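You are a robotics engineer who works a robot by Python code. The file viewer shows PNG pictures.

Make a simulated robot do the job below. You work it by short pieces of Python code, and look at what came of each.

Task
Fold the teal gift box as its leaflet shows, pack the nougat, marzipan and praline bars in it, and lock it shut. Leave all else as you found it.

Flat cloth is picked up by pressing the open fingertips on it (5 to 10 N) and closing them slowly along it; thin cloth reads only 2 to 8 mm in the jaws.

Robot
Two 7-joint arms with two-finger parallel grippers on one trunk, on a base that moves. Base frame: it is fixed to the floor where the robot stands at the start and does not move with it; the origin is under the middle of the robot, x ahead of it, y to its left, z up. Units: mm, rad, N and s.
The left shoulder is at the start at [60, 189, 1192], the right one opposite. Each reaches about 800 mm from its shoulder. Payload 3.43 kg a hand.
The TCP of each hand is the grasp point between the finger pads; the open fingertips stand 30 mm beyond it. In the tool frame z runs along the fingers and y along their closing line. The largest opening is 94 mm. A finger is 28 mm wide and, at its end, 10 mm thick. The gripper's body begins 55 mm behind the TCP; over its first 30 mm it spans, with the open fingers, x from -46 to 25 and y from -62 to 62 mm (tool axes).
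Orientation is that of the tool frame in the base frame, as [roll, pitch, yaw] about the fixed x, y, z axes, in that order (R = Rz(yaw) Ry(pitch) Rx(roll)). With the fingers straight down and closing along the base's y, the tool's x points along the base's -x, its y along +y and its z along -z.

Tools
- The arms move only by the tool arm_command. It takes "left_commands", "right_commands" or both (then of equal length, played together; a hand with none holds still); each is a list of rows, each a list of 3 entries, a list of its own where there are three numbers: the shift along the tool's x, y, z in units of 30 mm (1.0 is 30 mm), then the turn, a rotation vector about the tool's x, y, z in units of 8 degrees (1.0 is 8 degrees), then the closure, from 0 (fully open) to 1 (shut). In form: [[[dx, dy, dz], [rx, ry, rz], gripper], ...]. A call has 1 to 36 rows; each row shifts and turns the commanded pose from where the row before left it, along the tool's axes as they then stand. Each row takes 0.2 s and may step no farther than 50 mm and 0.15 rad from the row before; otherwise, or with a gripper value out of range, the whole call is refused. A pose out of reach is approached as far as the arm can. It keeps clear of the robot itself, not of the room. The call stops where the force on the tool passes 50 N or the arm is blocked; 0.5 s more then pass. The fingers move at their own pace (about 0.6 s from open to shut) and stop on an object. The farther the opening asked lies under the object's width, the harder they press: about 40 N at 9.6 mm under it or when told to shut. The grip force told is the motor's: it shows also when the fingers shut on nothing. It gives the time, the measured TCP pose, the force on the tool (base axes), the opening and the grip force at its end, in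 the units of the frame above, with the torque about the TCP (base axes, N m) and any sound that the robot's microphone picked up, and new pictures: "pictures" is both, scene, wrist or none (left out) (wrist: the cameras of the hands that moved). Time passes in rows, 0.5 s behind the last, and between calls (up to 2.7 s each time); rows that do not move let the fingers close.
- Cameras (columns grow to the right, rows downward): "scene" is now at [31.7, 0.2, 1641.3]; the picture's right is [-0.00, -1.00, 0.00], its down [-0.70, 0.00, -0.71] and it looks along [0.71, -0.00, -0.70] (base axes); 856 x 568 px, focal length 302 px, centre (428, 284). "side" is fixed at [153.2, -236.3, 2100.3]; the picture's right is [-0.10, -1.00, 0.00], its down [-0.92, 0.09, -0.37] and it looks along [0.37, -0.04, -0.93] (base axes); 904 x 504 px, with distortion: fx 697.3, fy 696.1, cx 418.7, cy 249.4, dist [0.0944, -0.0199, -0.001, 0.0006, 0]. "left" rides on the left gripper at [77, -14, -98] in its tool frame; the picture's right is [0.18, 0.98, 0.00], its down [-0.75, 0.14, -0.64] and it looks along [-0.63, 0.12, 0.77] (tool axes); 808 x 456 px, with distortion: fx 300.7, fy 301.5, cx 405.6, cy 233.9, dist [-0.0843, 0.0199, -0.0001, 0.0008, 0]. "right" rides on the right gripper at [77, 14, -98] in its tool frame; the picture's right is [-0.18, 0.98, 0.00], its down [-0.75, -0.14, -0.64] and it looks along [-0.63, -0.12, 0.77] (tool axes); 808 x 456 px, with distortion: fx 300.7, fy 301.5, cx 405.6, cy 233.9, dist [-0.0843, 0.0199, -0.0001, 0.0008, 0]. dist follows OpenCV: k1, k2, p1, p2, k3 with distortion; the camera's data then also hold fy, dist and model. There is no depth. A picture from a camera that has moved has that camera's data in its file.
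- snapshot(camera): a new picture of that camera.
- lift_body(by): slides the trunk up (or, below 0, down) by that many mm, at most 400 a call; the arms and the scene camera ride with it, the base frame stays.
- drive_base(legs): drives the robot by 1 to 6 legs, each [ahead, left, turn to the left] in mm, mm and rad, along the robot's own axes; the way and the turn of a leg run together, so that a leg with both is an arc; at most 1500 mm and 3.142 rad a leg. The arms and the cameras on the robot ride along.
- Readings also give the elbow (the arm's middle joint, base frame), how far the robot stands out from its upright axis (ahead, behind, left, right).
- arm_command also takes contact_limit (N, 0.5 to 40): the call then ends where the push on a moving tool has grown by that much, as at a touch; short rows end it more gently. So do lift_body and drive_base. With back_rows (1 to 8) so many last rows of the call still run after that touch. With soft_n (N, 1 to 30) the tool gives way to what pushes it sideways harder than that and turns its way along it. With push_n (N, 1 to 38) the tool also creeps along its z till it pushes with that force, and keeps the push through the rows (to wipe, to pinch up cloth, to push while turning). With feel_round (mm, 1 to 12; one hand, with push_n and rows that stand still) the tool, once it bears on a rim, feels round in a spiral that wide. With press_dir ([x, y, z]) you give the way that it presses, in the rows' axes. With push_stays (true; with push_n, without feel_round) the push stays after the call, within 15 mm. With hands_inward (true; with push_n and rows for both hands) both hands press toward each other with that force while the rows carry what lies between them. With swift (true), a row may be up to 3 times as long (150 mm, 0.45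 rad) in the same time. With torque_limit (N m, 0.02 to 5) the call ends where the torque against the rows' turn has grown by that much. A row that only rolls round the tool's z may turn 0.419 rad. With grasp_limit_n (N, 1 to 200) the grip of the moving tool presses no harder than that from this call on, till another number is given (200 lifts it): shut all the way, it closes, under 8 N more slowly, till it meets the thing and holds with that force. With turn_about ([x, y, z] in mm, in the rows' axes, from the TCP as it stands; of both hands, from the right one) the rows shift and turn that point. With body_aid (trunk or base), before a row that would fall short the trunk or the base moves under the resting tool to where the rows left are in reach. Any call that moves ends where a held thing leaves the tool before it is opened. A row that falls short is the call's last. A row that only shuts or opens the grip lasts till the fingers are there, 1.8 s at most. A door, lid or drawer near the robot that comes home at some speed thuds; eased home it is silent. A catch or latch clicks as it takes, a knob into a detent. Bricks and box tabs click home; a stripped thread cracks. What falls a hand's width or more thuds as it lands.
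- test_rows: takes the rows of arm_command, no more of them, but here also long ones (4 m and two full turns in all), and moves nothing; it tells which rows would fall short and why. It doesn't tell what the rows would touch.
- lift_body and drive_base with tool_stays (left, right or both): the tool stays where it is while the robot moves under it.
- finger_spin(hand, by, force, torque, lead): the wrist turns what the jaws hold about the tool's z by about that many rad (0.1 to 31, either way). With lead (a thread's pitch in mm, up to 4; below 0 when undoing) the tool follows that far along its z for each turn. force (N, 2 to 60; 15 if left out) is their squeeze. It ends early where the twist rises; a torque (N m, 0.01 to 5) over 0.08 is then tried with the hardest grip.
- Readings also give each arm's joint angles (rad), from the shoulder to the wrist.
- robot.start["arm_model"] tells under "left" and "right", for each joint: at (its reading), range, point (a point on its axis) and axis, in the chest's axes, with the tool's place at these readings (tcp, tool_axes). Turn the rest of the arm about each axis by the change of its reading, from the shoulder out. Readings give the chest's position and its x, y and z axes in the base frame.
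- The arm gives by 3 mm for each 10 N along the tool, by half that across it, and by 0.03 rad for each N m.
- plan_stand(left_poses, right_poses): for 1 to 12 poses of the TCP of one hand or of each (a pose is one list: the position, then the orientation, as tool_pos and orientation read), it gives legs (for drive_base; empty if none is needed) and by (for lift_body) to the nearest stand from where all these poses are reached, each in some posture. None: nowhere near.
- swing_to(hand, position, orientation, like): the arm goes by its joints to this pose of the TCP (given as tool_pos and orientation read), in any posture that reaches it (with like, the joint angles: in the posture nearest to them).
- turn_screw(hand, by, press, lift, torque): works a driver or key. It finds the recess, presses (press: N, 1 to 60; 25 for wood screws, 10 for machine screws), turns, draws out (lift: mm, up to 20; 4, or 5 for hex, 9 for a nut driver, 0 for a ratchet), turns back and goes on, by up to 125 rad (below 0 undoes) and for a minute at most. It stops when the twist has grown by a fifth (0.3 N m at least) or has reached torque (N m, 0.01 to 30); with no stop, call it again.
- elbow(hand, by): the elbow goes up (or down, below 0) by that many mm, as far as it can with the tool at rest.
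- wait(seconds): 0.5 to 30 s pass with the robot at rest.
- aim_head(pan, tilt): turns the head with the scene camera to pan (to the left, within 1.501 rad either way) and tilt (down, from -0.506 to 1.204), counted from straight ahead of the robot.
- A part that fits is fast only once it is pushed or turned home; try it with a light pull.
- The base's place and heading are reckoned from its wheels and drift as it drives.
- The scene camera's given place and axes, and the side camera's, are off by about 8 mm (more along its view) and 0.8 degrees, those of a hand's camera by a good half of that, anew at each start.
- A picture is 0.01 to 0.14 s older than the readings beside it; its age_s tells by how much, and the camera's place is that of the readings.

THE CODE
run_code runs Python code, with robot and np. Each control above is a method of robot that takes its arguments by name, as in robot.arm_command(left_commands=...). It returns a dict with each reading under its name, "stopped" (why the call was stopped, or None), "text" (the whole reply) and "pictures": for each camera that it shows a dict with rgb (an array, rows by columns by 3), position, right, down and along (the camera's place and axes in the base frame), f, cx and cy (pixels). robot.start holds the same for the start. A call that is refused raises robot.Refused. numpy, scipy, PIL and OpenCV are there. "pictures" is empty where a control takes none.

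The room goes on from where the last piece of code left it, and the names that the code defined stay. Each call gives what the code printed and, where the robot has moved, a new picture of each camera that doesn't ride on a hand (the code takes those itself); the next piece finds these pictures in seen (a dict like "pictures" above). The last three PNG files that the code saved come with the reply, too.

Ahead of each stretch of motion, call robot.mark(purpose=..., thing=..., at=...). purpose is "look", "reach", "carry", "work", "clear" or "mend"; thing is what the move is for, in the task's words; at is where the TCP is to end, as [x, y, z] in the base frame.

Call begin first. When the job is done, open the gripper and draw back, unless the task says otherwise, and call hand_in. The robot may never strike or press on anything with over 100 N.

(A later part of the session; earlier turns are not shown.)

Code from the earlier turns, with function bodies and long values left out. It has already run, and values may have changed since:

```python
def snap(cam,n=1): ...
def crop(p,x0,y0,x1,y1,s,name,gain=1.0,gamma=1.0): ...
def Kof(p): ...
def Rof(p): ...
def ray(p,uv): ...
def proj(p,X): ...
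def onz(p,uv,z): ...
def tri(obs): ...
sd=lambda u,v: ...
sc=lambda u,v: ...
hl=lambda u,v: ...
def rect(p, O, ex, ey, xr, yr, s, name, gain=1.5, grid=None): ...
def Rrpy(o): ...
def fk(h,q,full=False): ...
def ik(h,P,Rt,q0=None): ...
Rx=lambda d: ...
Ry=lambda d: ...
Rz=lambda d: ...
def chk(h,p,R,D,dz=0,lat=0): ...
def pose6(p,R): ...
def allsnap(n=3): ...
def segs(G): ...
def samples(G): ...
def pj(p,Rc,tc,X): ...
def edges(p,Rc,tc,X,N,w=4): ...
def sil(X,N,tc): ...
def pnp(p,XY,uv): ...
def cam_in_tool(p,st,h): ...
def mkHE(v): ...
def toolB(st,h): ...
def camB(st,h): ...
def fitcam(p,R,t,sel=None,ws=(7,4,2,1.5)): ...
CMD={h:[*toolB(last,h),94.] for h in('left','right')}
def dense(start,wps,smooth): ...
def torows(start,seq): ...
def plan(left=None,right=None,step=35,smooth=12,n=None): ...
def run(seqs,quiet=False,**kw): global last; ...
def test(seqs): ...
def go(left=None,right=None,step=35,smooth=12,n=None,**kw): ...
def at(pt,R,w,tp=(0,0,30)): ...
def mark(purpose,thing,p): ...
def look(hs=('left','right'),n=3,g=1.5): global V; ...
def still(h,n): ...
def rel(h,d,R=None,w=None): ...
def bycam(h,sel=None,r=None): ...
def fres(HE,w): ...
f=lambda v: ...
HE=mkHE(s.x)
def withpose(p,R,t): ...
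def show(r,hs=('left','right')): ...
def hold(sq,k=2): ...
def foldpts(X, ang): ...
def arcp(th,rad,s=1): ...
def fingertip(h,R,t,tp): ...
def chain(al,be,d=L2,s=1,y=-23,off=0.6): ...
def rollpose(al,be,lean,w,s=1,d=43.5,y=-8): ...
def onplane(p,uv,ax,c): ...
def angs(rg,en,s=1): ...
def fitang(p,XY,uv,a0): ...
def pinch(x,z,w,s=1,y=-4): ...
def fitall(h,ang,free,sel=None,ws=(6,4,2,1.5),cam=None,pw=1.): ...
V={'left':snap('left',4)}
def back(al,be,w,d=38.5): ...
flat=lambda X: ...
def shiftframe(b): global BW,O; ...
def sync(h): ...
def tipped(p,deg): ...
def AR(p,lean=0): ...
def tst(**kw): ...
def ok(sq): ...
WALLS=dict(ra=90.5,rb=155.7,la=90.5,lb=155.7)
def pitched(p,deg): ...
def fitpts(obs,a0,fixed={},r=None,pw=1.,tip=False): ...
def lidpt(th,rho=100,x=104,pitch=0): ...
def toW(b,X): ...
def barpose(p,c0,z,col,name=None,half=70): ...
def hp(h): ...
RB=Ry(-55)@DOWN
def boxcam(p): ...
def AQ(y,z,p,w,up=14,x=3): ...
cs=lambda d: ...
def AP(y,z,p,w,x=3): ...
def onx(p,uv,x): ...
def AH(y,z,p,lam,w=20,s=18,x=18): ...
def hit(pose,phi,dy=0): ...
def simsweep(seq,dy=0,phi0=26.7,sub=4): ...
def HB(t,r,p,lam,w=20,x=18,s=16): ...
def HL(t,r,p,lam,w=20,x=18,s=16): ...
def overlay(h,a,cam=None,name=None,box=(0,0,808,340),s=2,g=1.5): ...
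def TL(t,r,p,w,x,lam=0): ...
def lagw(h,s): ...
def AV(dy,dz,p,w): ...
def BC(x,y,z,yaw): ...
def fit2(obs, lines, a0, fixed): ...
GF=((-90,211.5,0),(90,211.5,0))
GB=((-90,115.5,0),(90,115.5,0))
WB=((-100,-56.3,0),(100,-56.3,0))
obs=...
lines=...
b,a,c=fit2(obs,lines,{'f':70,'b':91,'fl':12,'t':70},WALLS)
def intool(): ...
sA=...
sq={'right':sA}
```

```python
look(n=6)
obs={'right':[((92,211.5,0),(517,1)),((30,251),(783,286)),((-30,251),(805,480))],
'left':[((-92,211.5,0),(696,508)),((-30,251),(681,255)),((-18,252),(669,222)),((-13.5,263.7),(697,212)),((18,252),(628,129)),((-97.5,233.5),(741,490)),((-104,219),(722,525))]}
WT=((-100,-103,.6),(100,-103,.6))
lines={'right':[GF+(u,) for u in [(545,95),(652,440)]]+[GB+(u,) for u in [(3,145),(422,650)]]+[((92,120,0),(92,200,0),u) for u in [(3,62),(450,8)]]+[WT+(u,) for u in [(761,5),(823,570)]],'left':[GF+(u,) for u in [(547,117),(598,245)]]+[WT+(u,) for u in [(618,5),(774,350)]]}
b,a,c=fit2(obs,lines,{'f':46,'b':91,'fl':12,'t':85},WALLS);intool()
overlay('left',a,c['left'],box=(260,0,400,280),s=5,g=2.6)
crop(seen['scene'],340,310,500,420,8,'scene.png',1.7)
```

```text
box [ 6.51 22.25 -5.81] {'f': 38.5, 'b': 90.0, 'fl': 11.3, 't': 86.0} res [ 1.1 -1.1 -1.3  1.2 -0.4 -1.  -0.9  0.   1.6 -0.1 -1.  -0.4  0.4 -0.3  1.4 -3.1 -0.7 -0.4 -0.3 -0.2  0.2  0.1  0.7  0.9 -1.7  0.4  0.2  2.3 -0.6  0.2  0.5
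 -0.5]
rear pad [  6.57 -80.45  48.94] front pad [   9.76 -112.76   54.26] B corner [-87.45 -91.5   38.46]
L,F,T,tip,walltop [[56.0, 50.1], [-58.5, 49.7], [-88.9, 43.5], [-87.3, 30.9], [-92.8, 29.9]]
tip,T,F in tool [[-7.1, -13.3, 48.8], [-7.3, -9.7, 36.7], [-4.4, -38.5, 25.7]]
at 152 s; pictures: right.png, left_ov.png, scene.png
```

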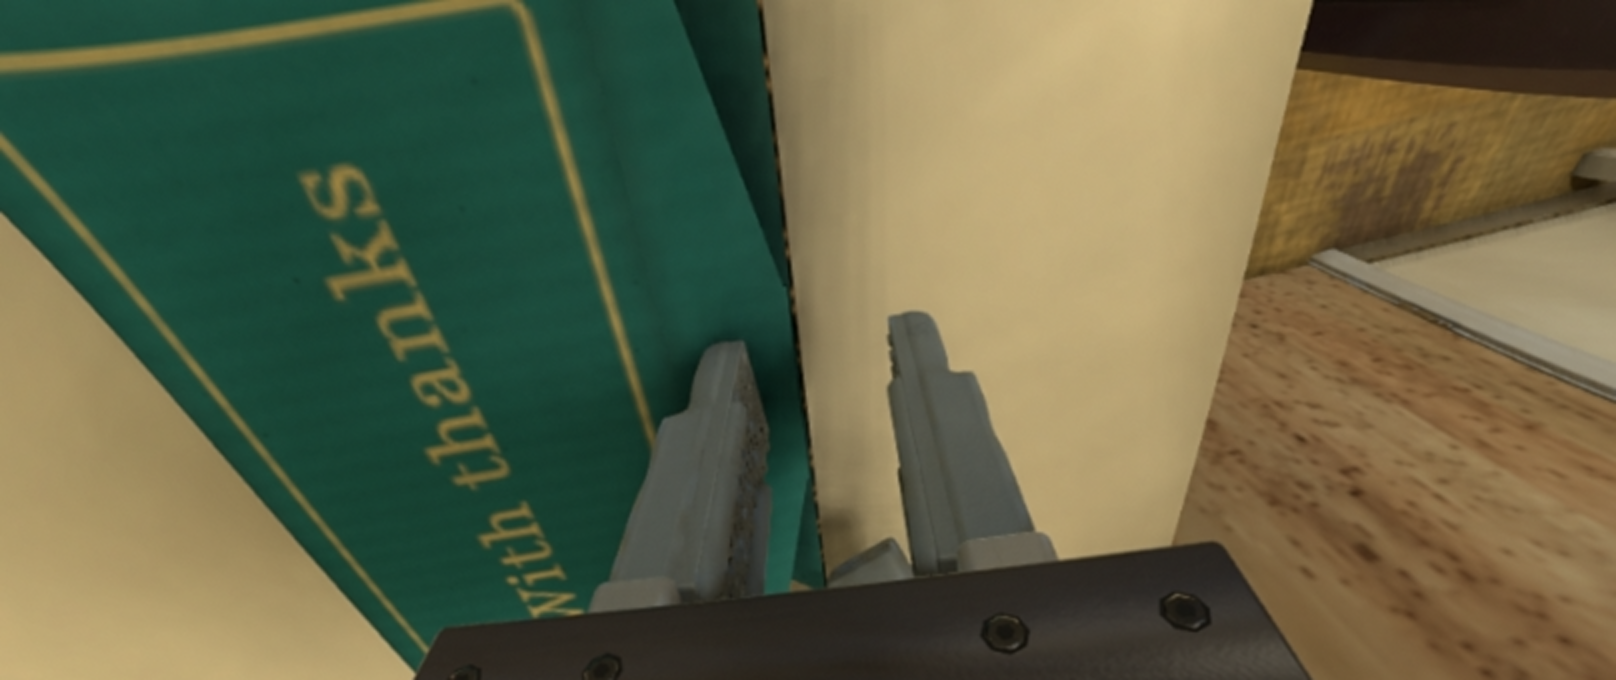

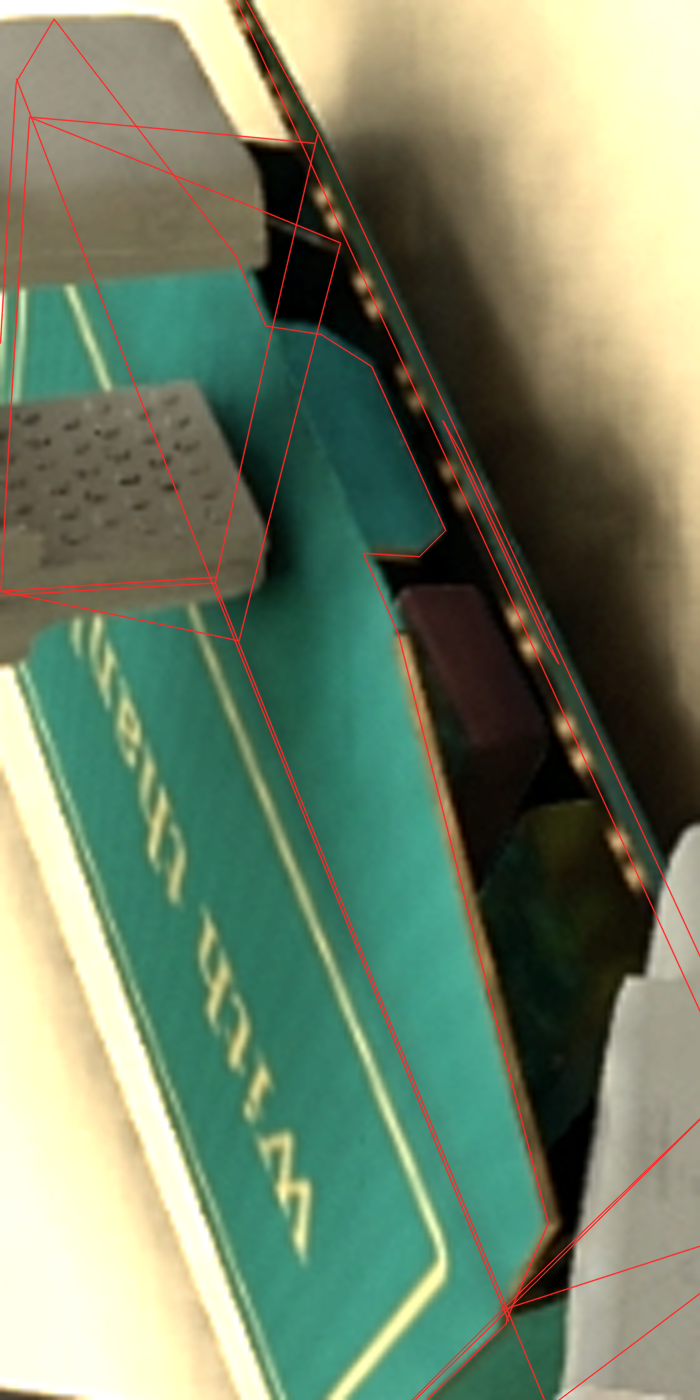

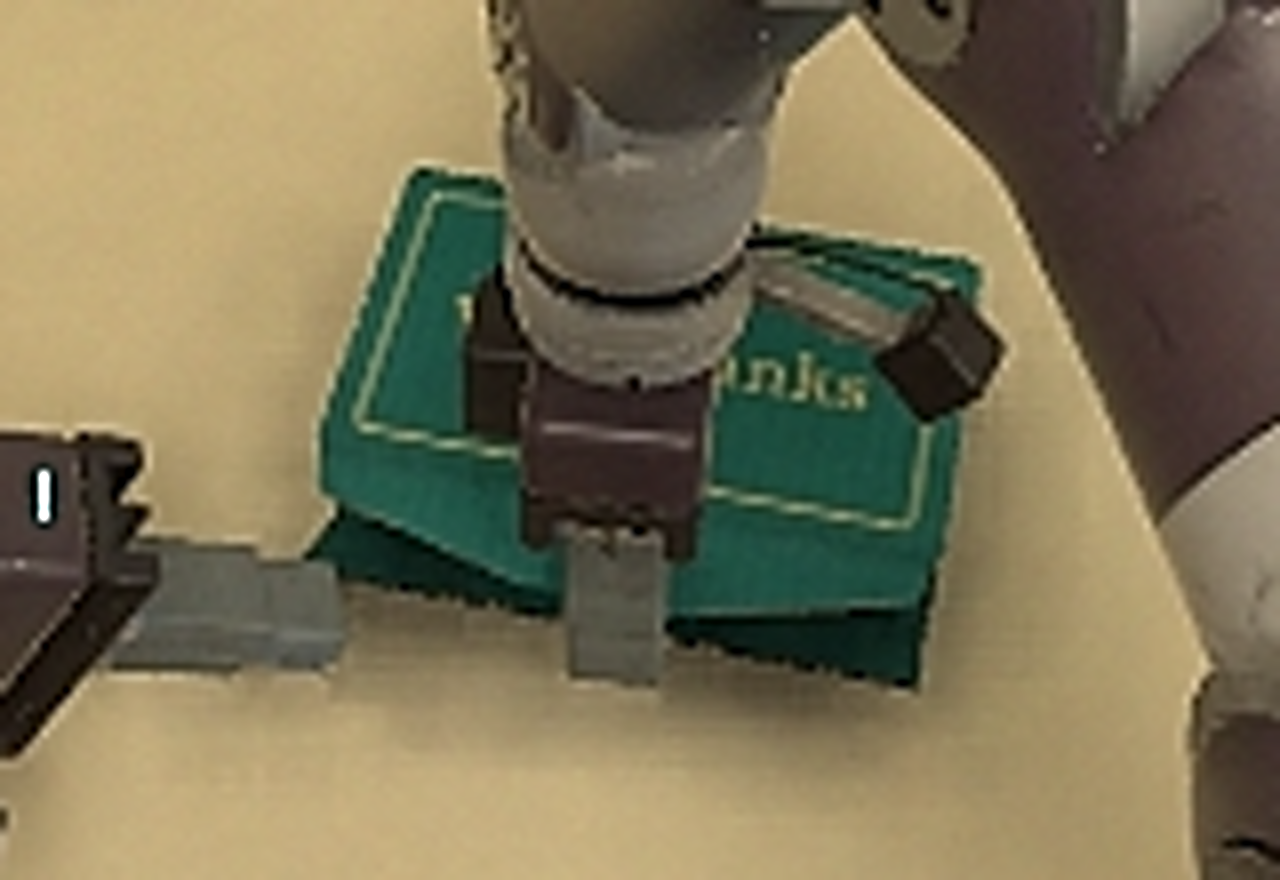

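```python
p=withpose(V['left'],*c['left']);print('nougat front',[onz(p,hl(*u),z) for u,z in (((682,236),15),((712,235),1.2),((738,288),1.2))])
shiftframe(b)
qa=CMD['right'][0]+CMD['right'][1]@[0,-16.5,30];qb=CMD['left'][0]+CMD['left'][1]@[-14,-10,30];print(qa,qb)
eB=qb-np.array([-87.45,-91.5,38.46])
def BC(x,y,z,yaw): return at(np.array([x,y,z])+eB,Rz(yaw)@RB,0,(-14,-10,30))
PV=np.array([qa[0]-2,-41+(qa[1]+80.45),50.57]);print(PV,eB)
sA=[AV(-37,4,-10,33),AV(-30,10,-10,33),AV(-19,12,-10,33),AV(-8,10,-9,36),AV(-1,4,-7,39),AV(0,0,-5,39),AV(0,-3,-4,39),AV(0,-5.5,-3,39),AV(0,-7.5,-2,39)]
sA=lagw('right',sA)[:-1]
sB=plan(left=[BC(-88,-97,33,27),BC(-89,-97,23,27),BC(-90,-90,21,27)],n=len(sA),smooth=3)['left']
sq={'right':sA,'left':sB}
print(tst(left=[sB[-1],BC(-92,-56,29,28)]),tst(right=[sA[-1],AV(0,-6,30,35),AV(0,-6,57,27)]))
mark('reach','lid of the teal gift box',sA[-1][0])
if ok(sq): run(sq)
look()
```

```text
nougat front [array([ 12.12, -45.94,  15.  ]), array([ 13.  , -44.55,   1.2 ]), array([-13.95, -45.8 ,   1.2 ])]
[  6.3  -80.34  48.07] [-89.9  -91.97  40.8 ]
[  4.3  -40.89  50.57] [-2.45 -0.47  2.34]
(3, 'every row is in reach') (9, 'every row is in reach')
left pos [-109.61 -117.6    28.6 ] err [ 3.5  -0.9  -3.76] rot [ 12.8  -54.13  24.64] F [0.14 0.62 0.7 ] M [-0.01  0.03 -0.01] w 0.1 18.1
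right pos [  4.61 -59.99  80.7 ] err [ 0.31 -0.66  6.97] rot [-0.88  1.06 89.86] F [ 4.17 -4.54 15.5 ] M [ 0.22 -0.09 -0.03] w 37.8 0.0
t 155.3 stopped None {'stops so far': '1, the hardest at 52 N'} []
at 155 s; pictures: scene, side, left.png, right.png
```

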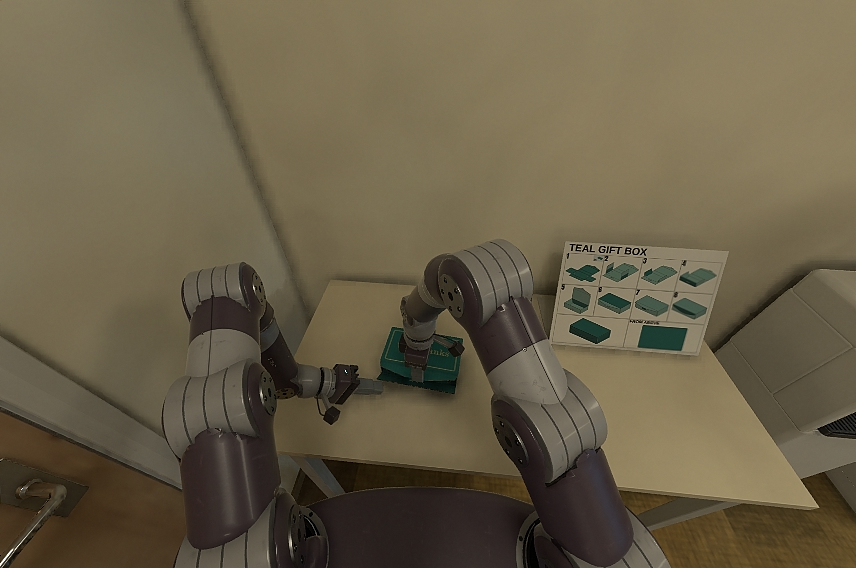

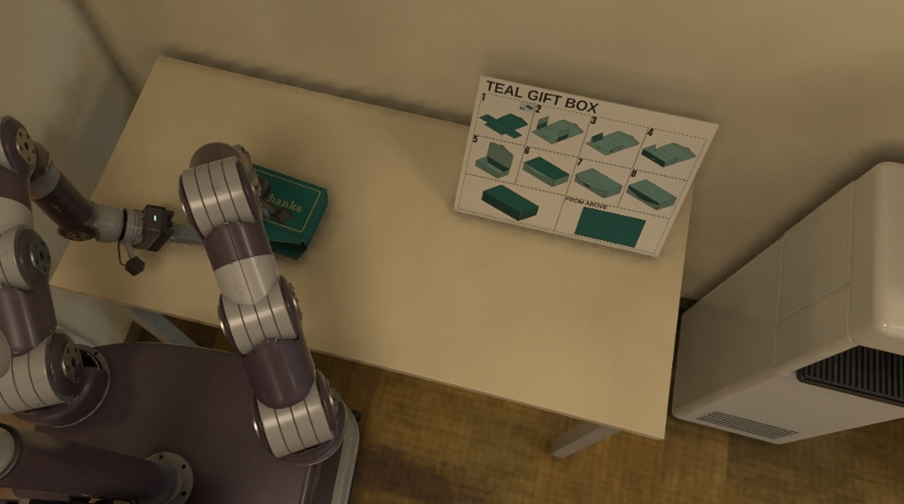

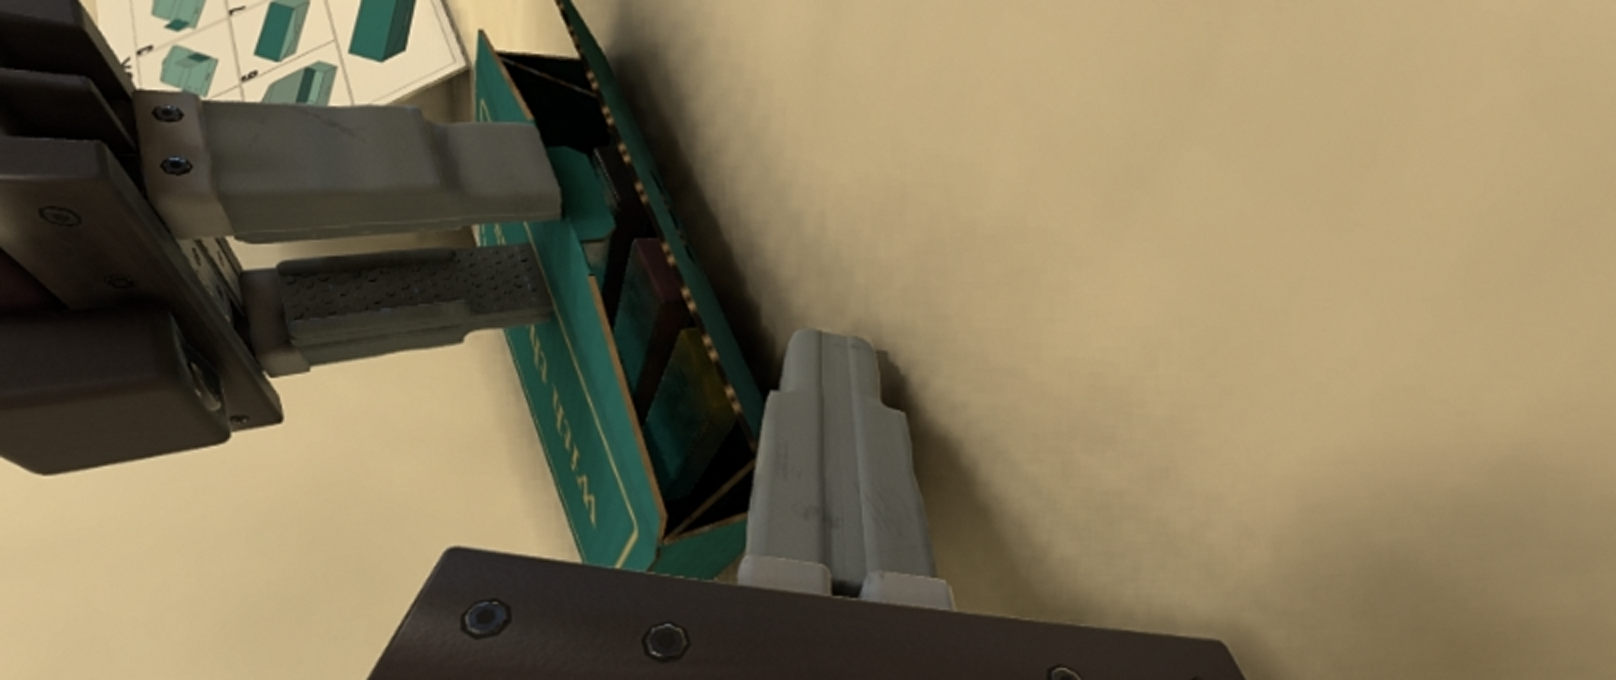

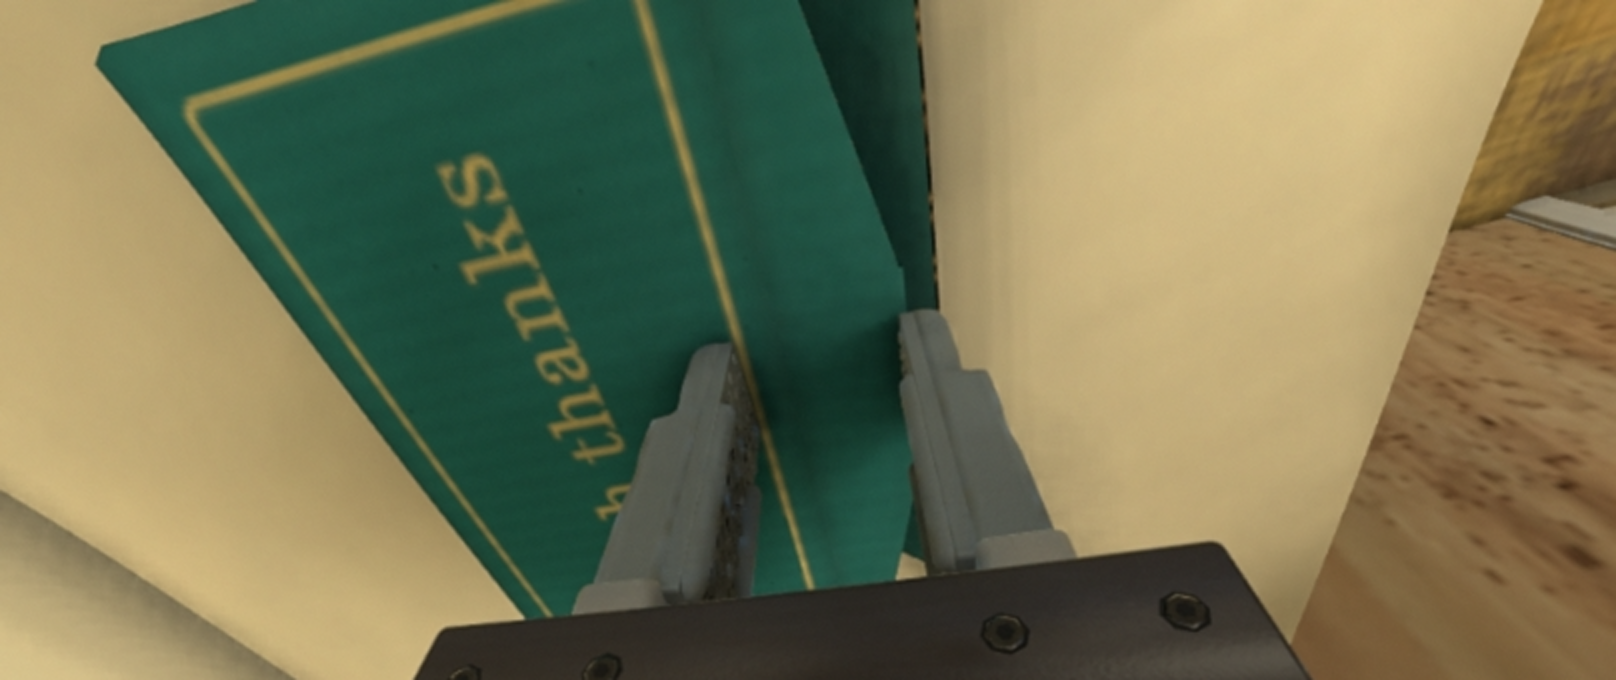

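```python
obs={'right':[((92,115.5,0),(187,108)),((30,251),(899,268))],
'left':[((-92,211.5,0),(636,530)),((92,211.5,0),(481,98)),((-30,251),(591,277)),((-18,252),(582,241)),((-13.5,263.7),(613,228)),((13.5,263.7),(585,157)),((-97.5,233.5),(664,517)),((97.5,233.5),(480,30)),((-149.5,-54.1),(662,543))]}
lines={'right':[GF+(u,) for u in [(641,3),(738,342),(811,586)]]+[GB+(u,) for u in [(549,615)]]+[WT+(u,) for u in [(917,5),(937,300)]],'left':[GF+(u,) for u in [(528,228),(557,318)]]+[WT+(u,) for u in [(561,5),(753,450)]]+[WB+((765,395),)]}
b,a,c=fit2(obs,lines,{'f':42,'b':91,'fl':0,'t':85},WALLS);intool()
p=withpose(V['left'],*c['left']);print('nougat front',[onz(p,hl(*u),z) for u,z in (((635,240),15),((660,238),1.2),((663,303),15))])
overlay('left',a,c['left'],box=(220,0,400,290),s=5,g=2.6)
```

```text
box [-0.42 -0.95 -0.09] {'f': 38.5, 'b': 81.0, 'fl': -0.2, 't': 88.1} res [-0.7  0.6 -0.6  0.2 -1.3 -1.1  0.1 -0.4  0.5  0.4  1.3 -1.4  0.2 -1.2 -0.7 -0.6 -1.   0.3  1.2 -0.8  1.4  1.1 -1.1  1.  -0.7  0.8  0.5 -0.1  0.  -1.4  0.8
 -0.9  3. ]
rear pad [  5.29 -41.76  49.97] front pad [  5.38 -79.55  50.65] B corner [-88.   -89.47  18.9 ]
L,F,T,tip,walltop [[63.7, 49.5], [-50.8, 49.1], [-81.8, 49.1], [-82.2, 36.4], [-92.8, 29.9]]
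tip,T,F in tool [[-5.4, 21.3, 44.3], [-5.4, 21.1, 31.6], [-5.3, -9.9, 31.0]]
nougat front [array([ 12. , -46.8,  15. ]), array([ 18.39, -39.79,   1.2 ]), array([-17.64, -47.71,  15.  ])]
at 155 s; pictures: left_ov.png
```

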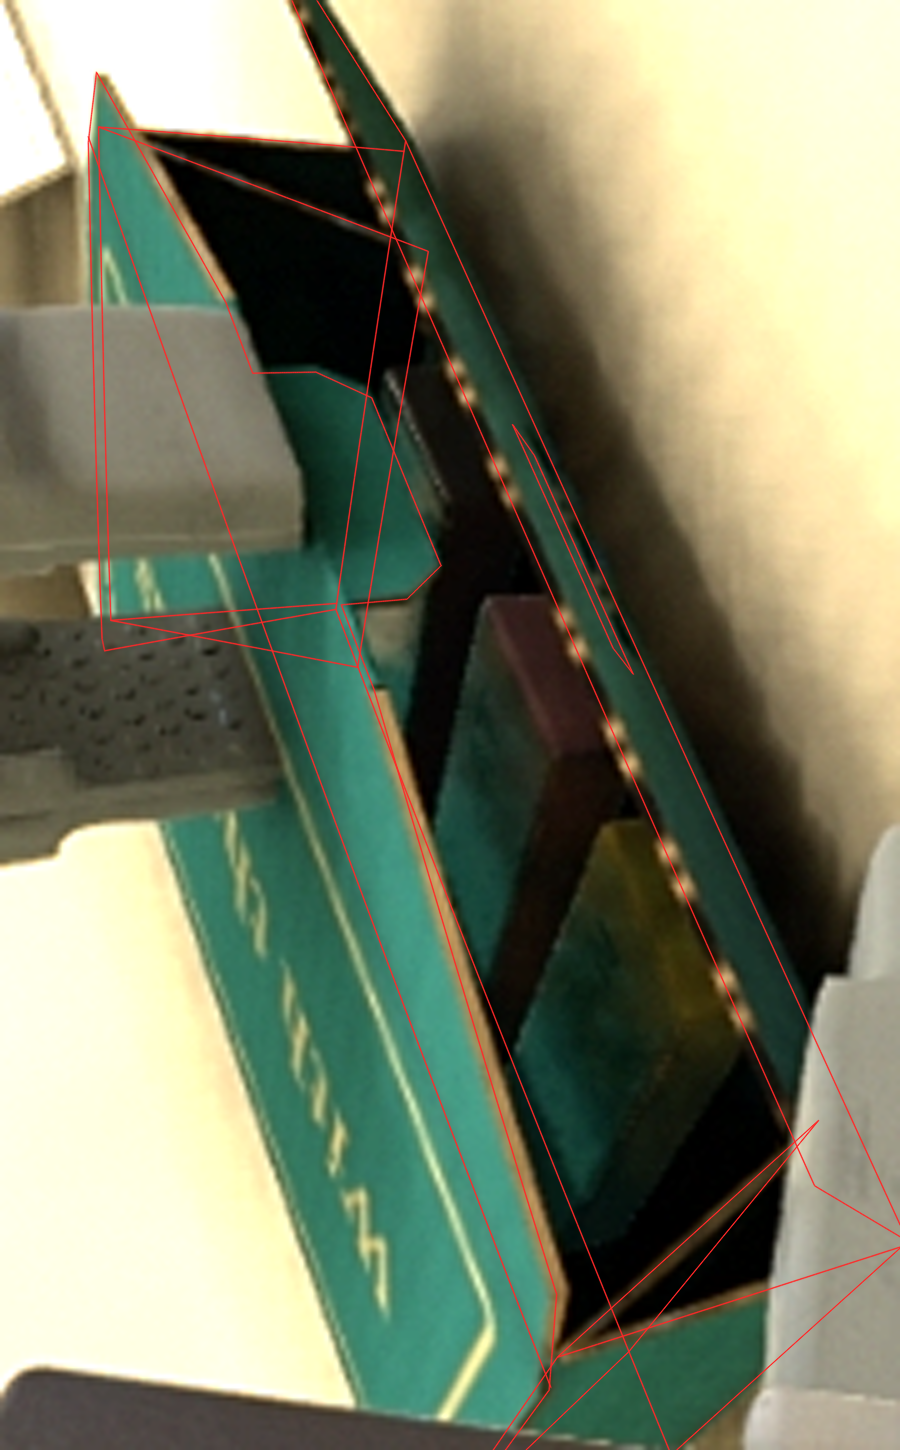

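```python
def AF(dy,dz,p,w): return at([PV[0],PV[1]-38.5+dy,PV[2]+dz],AR(p),w,(0,w/2,30))
sA=lagw('right',[AV(0,-2.5,0,39),AF(-1,2,4,39),AF(-5.5,4,6,42.5),AF(-10,3,6,46),AF(-11,1,3,46),AV(-3.7,-1,0,46),AV(-3.7,-4.5,-2,46),AV(-3.7,-7.5,-2.5,46)])[:-1]
sq={'right':sA}
mark('mend','lid of the teal gift box',sA[-1][0])
if ok(sq): run(sq)
look()
```

```text
left pos [-109.79 -117.69   29.  ] err [ 3.32 -0.99 -3.36] rot [ 12.8  -54.13  24.64] F [0.18 0.09 0.7 ] M [0.   0.01 0.02] w 0.1 18.4
right pos [  4.46 -66.38  81.4 ] err [ 0.16 -0.13  7.36] rot [-1.01  1.29 89.75] F [ 2.13 -0.75 17.9 ] M [ 0.43 -0.11 -0.01] w 45.5 0.0
t 157.1 stopped None {'stops so far': '1, the hardest at 52 N'} []
at 157 s; pictures: scene, side, left.png, right.png
```

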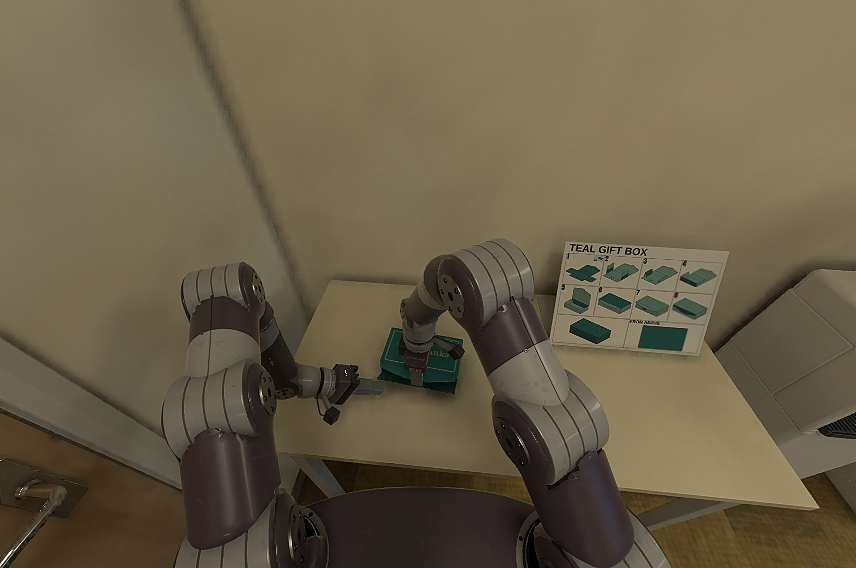

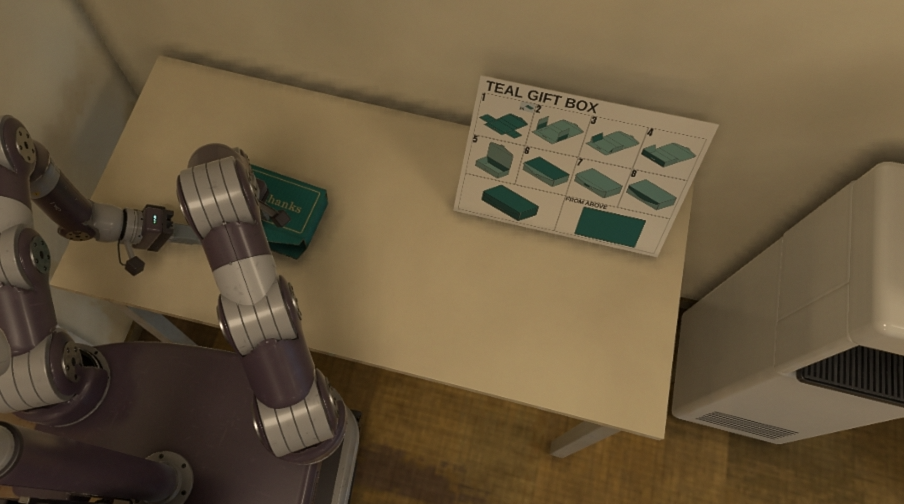

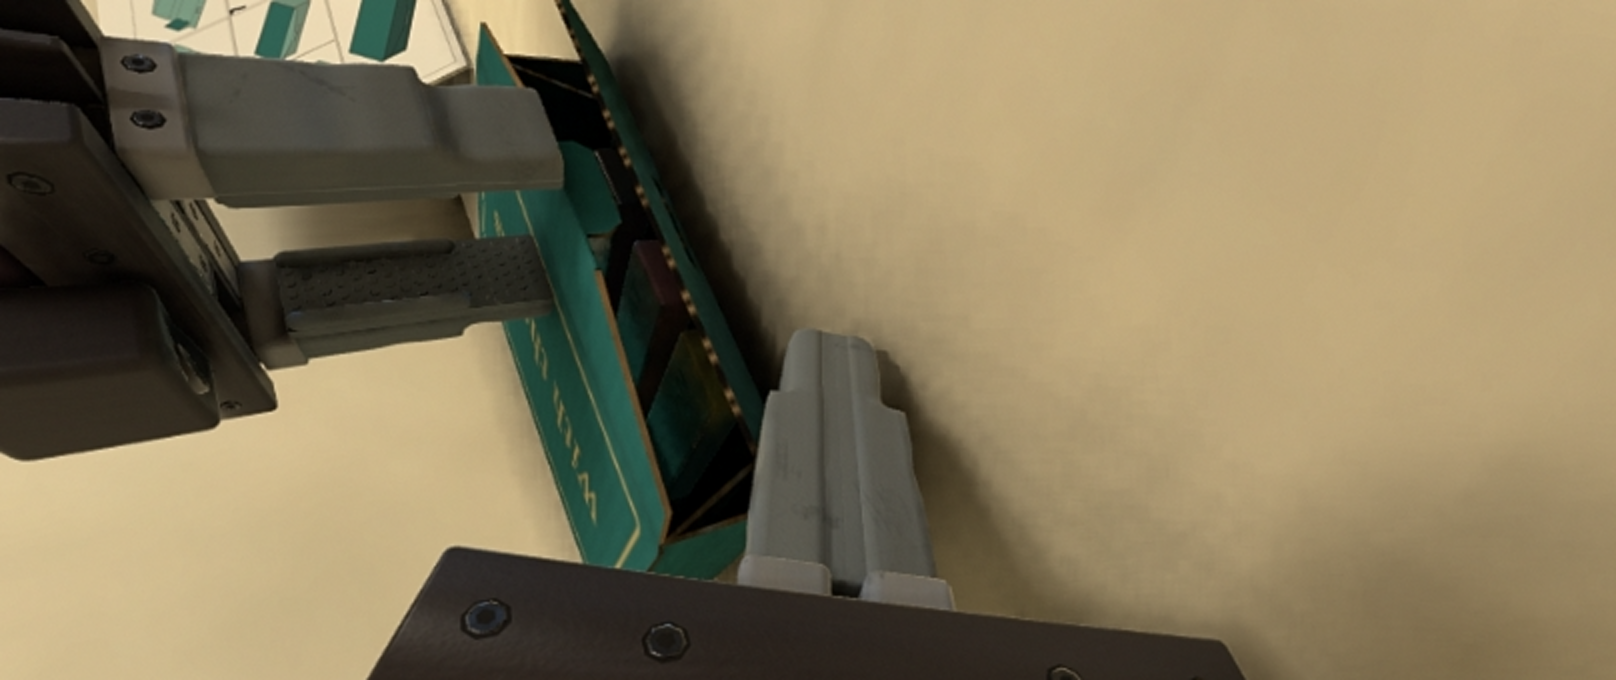

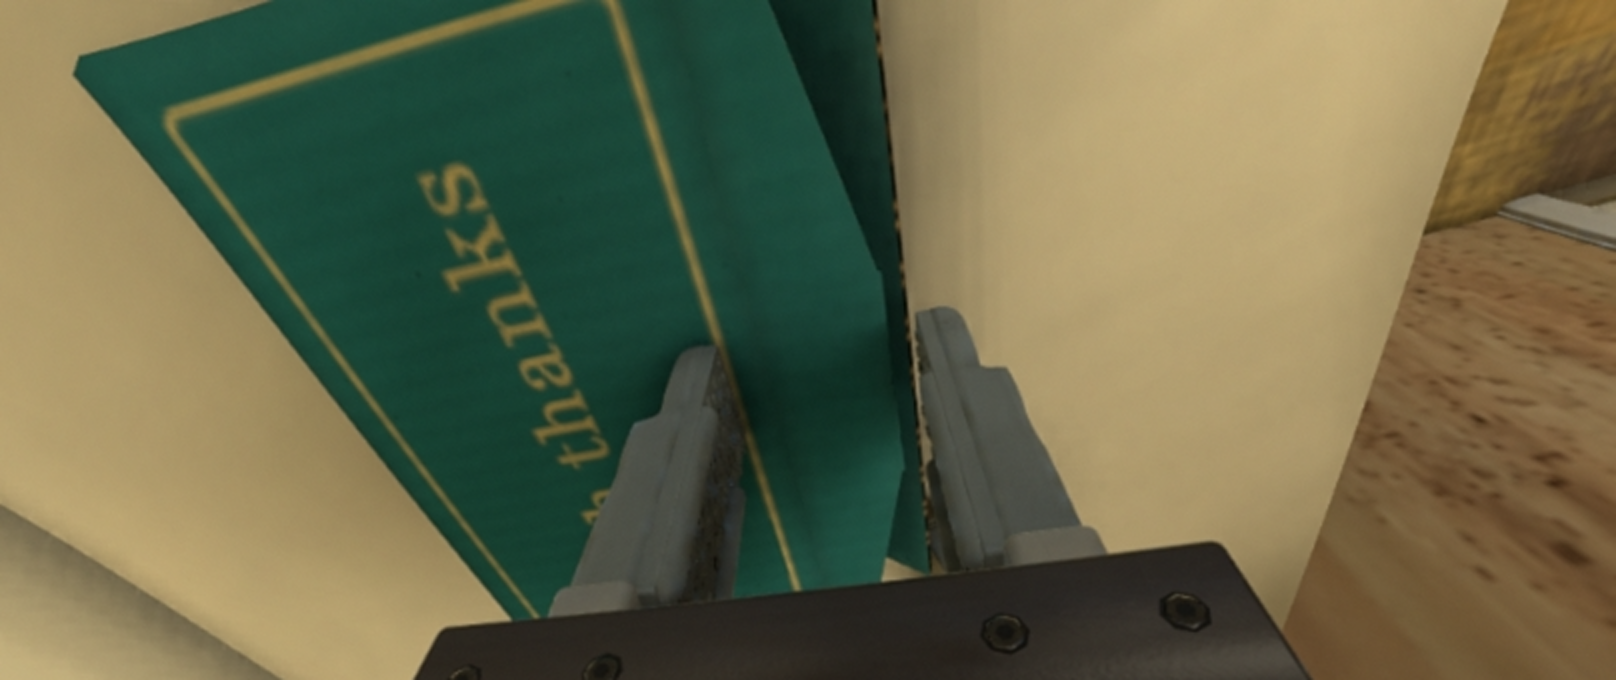

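```python
sA=[AV(-3.7,-3,0,46),AV(-6,-1.5,1,46),AV(-10,-1.5,1,46),AV(-13.5,-1.5,1,46),AV(-14,-4.5,-1,46),AV(-13.5,-7.5,-3,46)]
sq={'right':sA}
mark('mend','lid of the teal gift box',sA[-1][0])
if ok(sq): run(sq)
look()
```

```text
left pos [-109.37 -117.16   28.9 ] err [ 3.73 -0.46 -3.46] rot [ 12.7  -54.16  24.7 ] F [0.14 0.62 0.5 ] M [-0.01 -0.    0.02] w 0.1 18.0
right pos [  4.92 -76.14  80.4 ] err [ 0.62 -0.35  6.17] rot [-1.46  1.65 89.74] F [ 3.42  1.42 13.6 ] M [ 0.4  -0.15 -0.03] w 45.8 0.8
t 158.6 stopped None {'stops so far': '1, the hardest at 52 N'} []
at 159 s; pictures: scene, side, left.png, right.png
```

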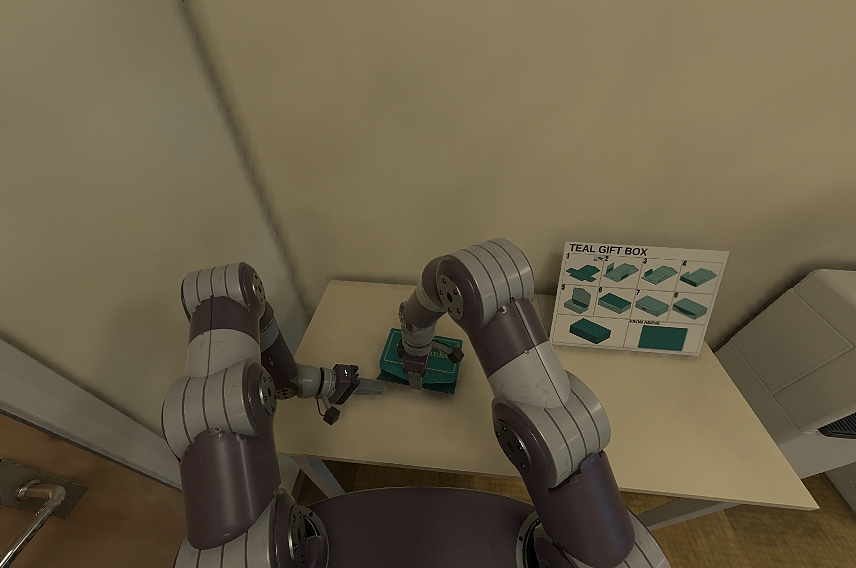

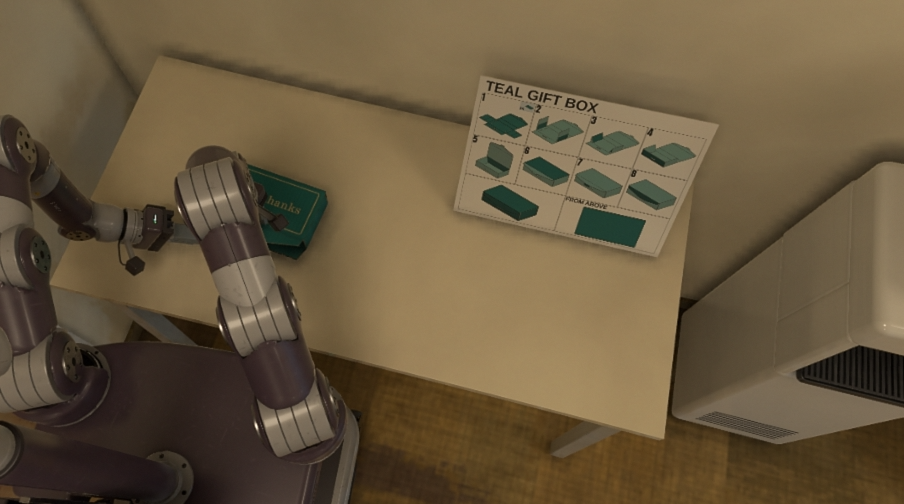

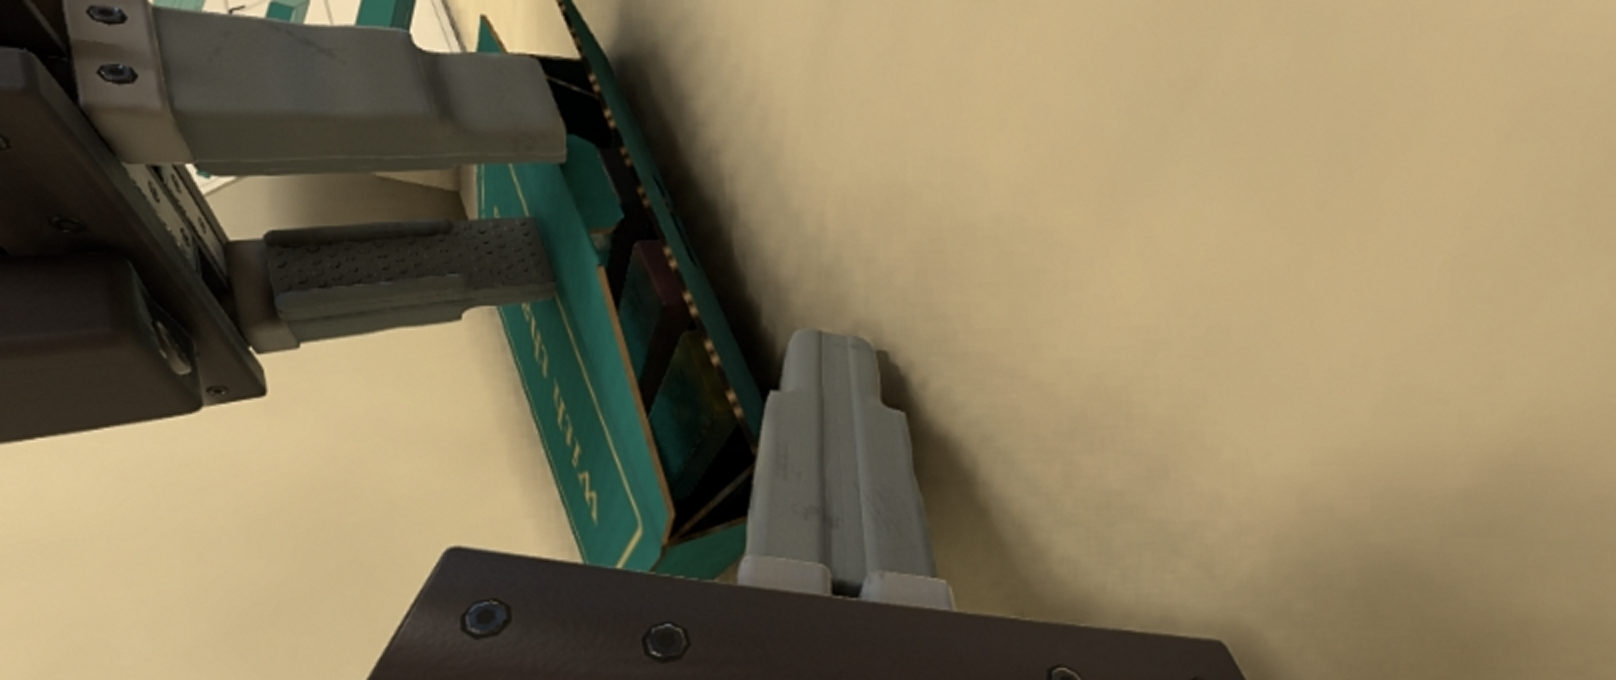

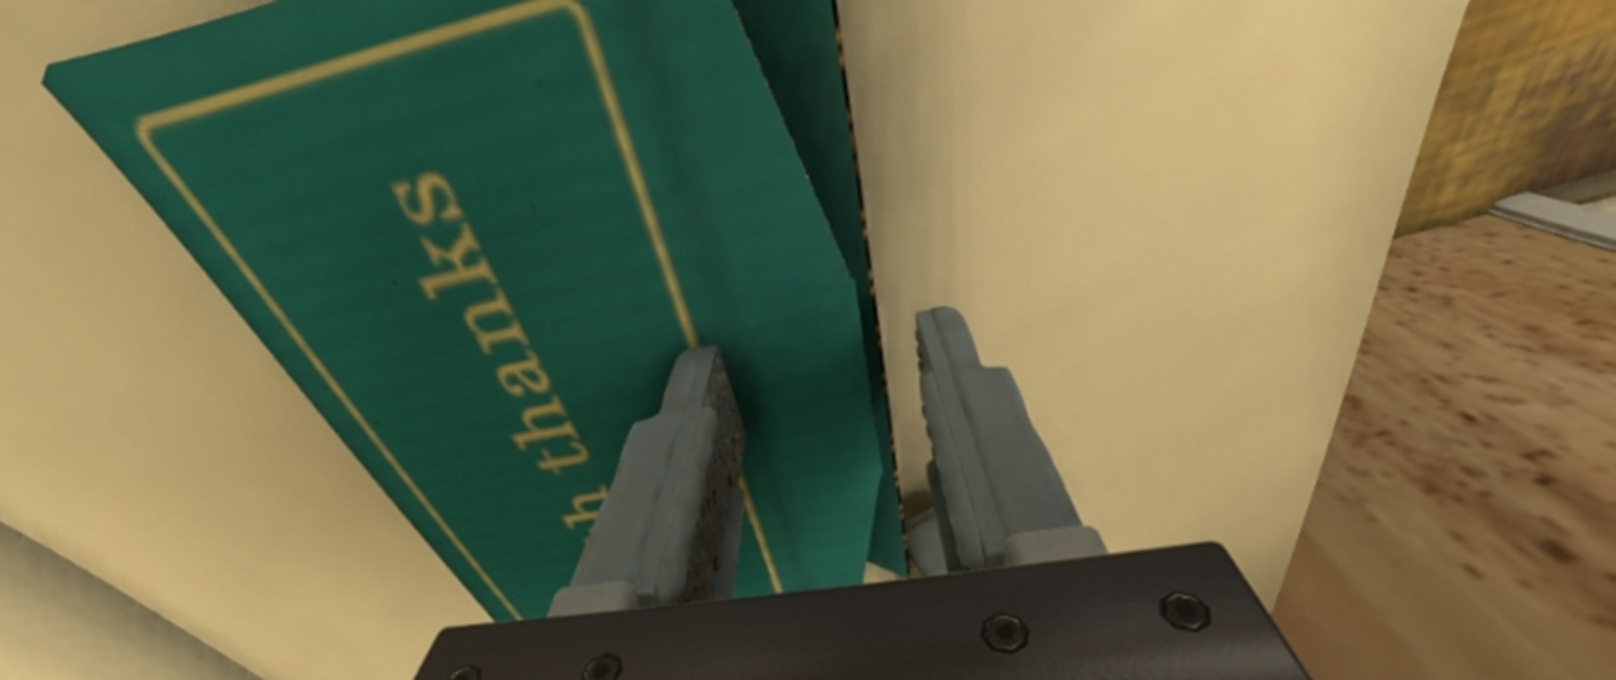

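```python
look(n=6)
obs={'right':[((92,115.5,0),(140,127)),((92,211.5,0),(576,2)),((30,251),(851,278)),((-30,251),(880,472))],
'left':[((-92,211.5,0),(640,529)),((-30,251),(601,267)),((-18,252),(592,231)),((-13.5,263.7),(624,213)),((13.5,263.7),(596,145)),((-97.5,233.5),(671,512)),((97.5,233.5),(483,15))]}
lines={'right':[GF+(u,) for u in [(694,343),(780,590)]]+[GB+(u,) for u in [(517,618)]]+[WT+(u,) for u in [(837,5),(904,550)]],'left':[GF+(u,) for u in [(512,168),(557,305)]]+[WT+(u,) for u in [(562,5),(755,450)]]+[WB+((765,395),)]+[((-110,-54.1),(-145,-54.1),u) for u in [(680,541),(745,520)]]+[((110,-54.1),(145,-54.1),u) for u in [(540,57),(580,60)]]}
b,a,c=fit2(obs,lines,{'f':40,'b':84,'fl':0,'t':87},WALLS);intool()
overlay('left',a,c['left'],box=(220,0,400,290),s=5,g=2.6)
crop(V['left'],290,220,390,300,12,'l.png',2.6)
crop(snap('side',6),240,150,350,270,10,'side.png',2)
```

```text
box [-1.16 -1.7  -0.24] {'f': 39.4, 'b': 86.1, 'fl': 3.0, 't': 80.6} res [-1.   1.1  2.  -0.7 -0.9 -0.  -0.7  0.2 -0.   0.4 -0.7  0.4 -1.   1.2 -2.  -0.5 -0.7 -0.9 -0.2  1.1  0.2  0.8 -0.  -0.5  1.8 -0.5  1.6  0.2 -1.4  0.5 -0.1
  1.9 -0.1 -0.1 -1.  -0.8]
rear pad [  6.33 -53.25  50.25] front pad [  6.44 -99.03  51.62] B corner [-86.76 -88.76  19.44]
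L,F,T,tip,walltop [[59.3, 50.0], [-55.2, 49.6], [-86.1, 47.9], [-87.5, 35.2], [-92.3, 30.4]]
tip,T,F in tool [[-6.4, 10.9, 46.0], [-6.4, 9.9, 33.4], [-6.3, -21.0, 30.7]]
at 159 s; pictures: left_ov.png, l.png, side.png
```

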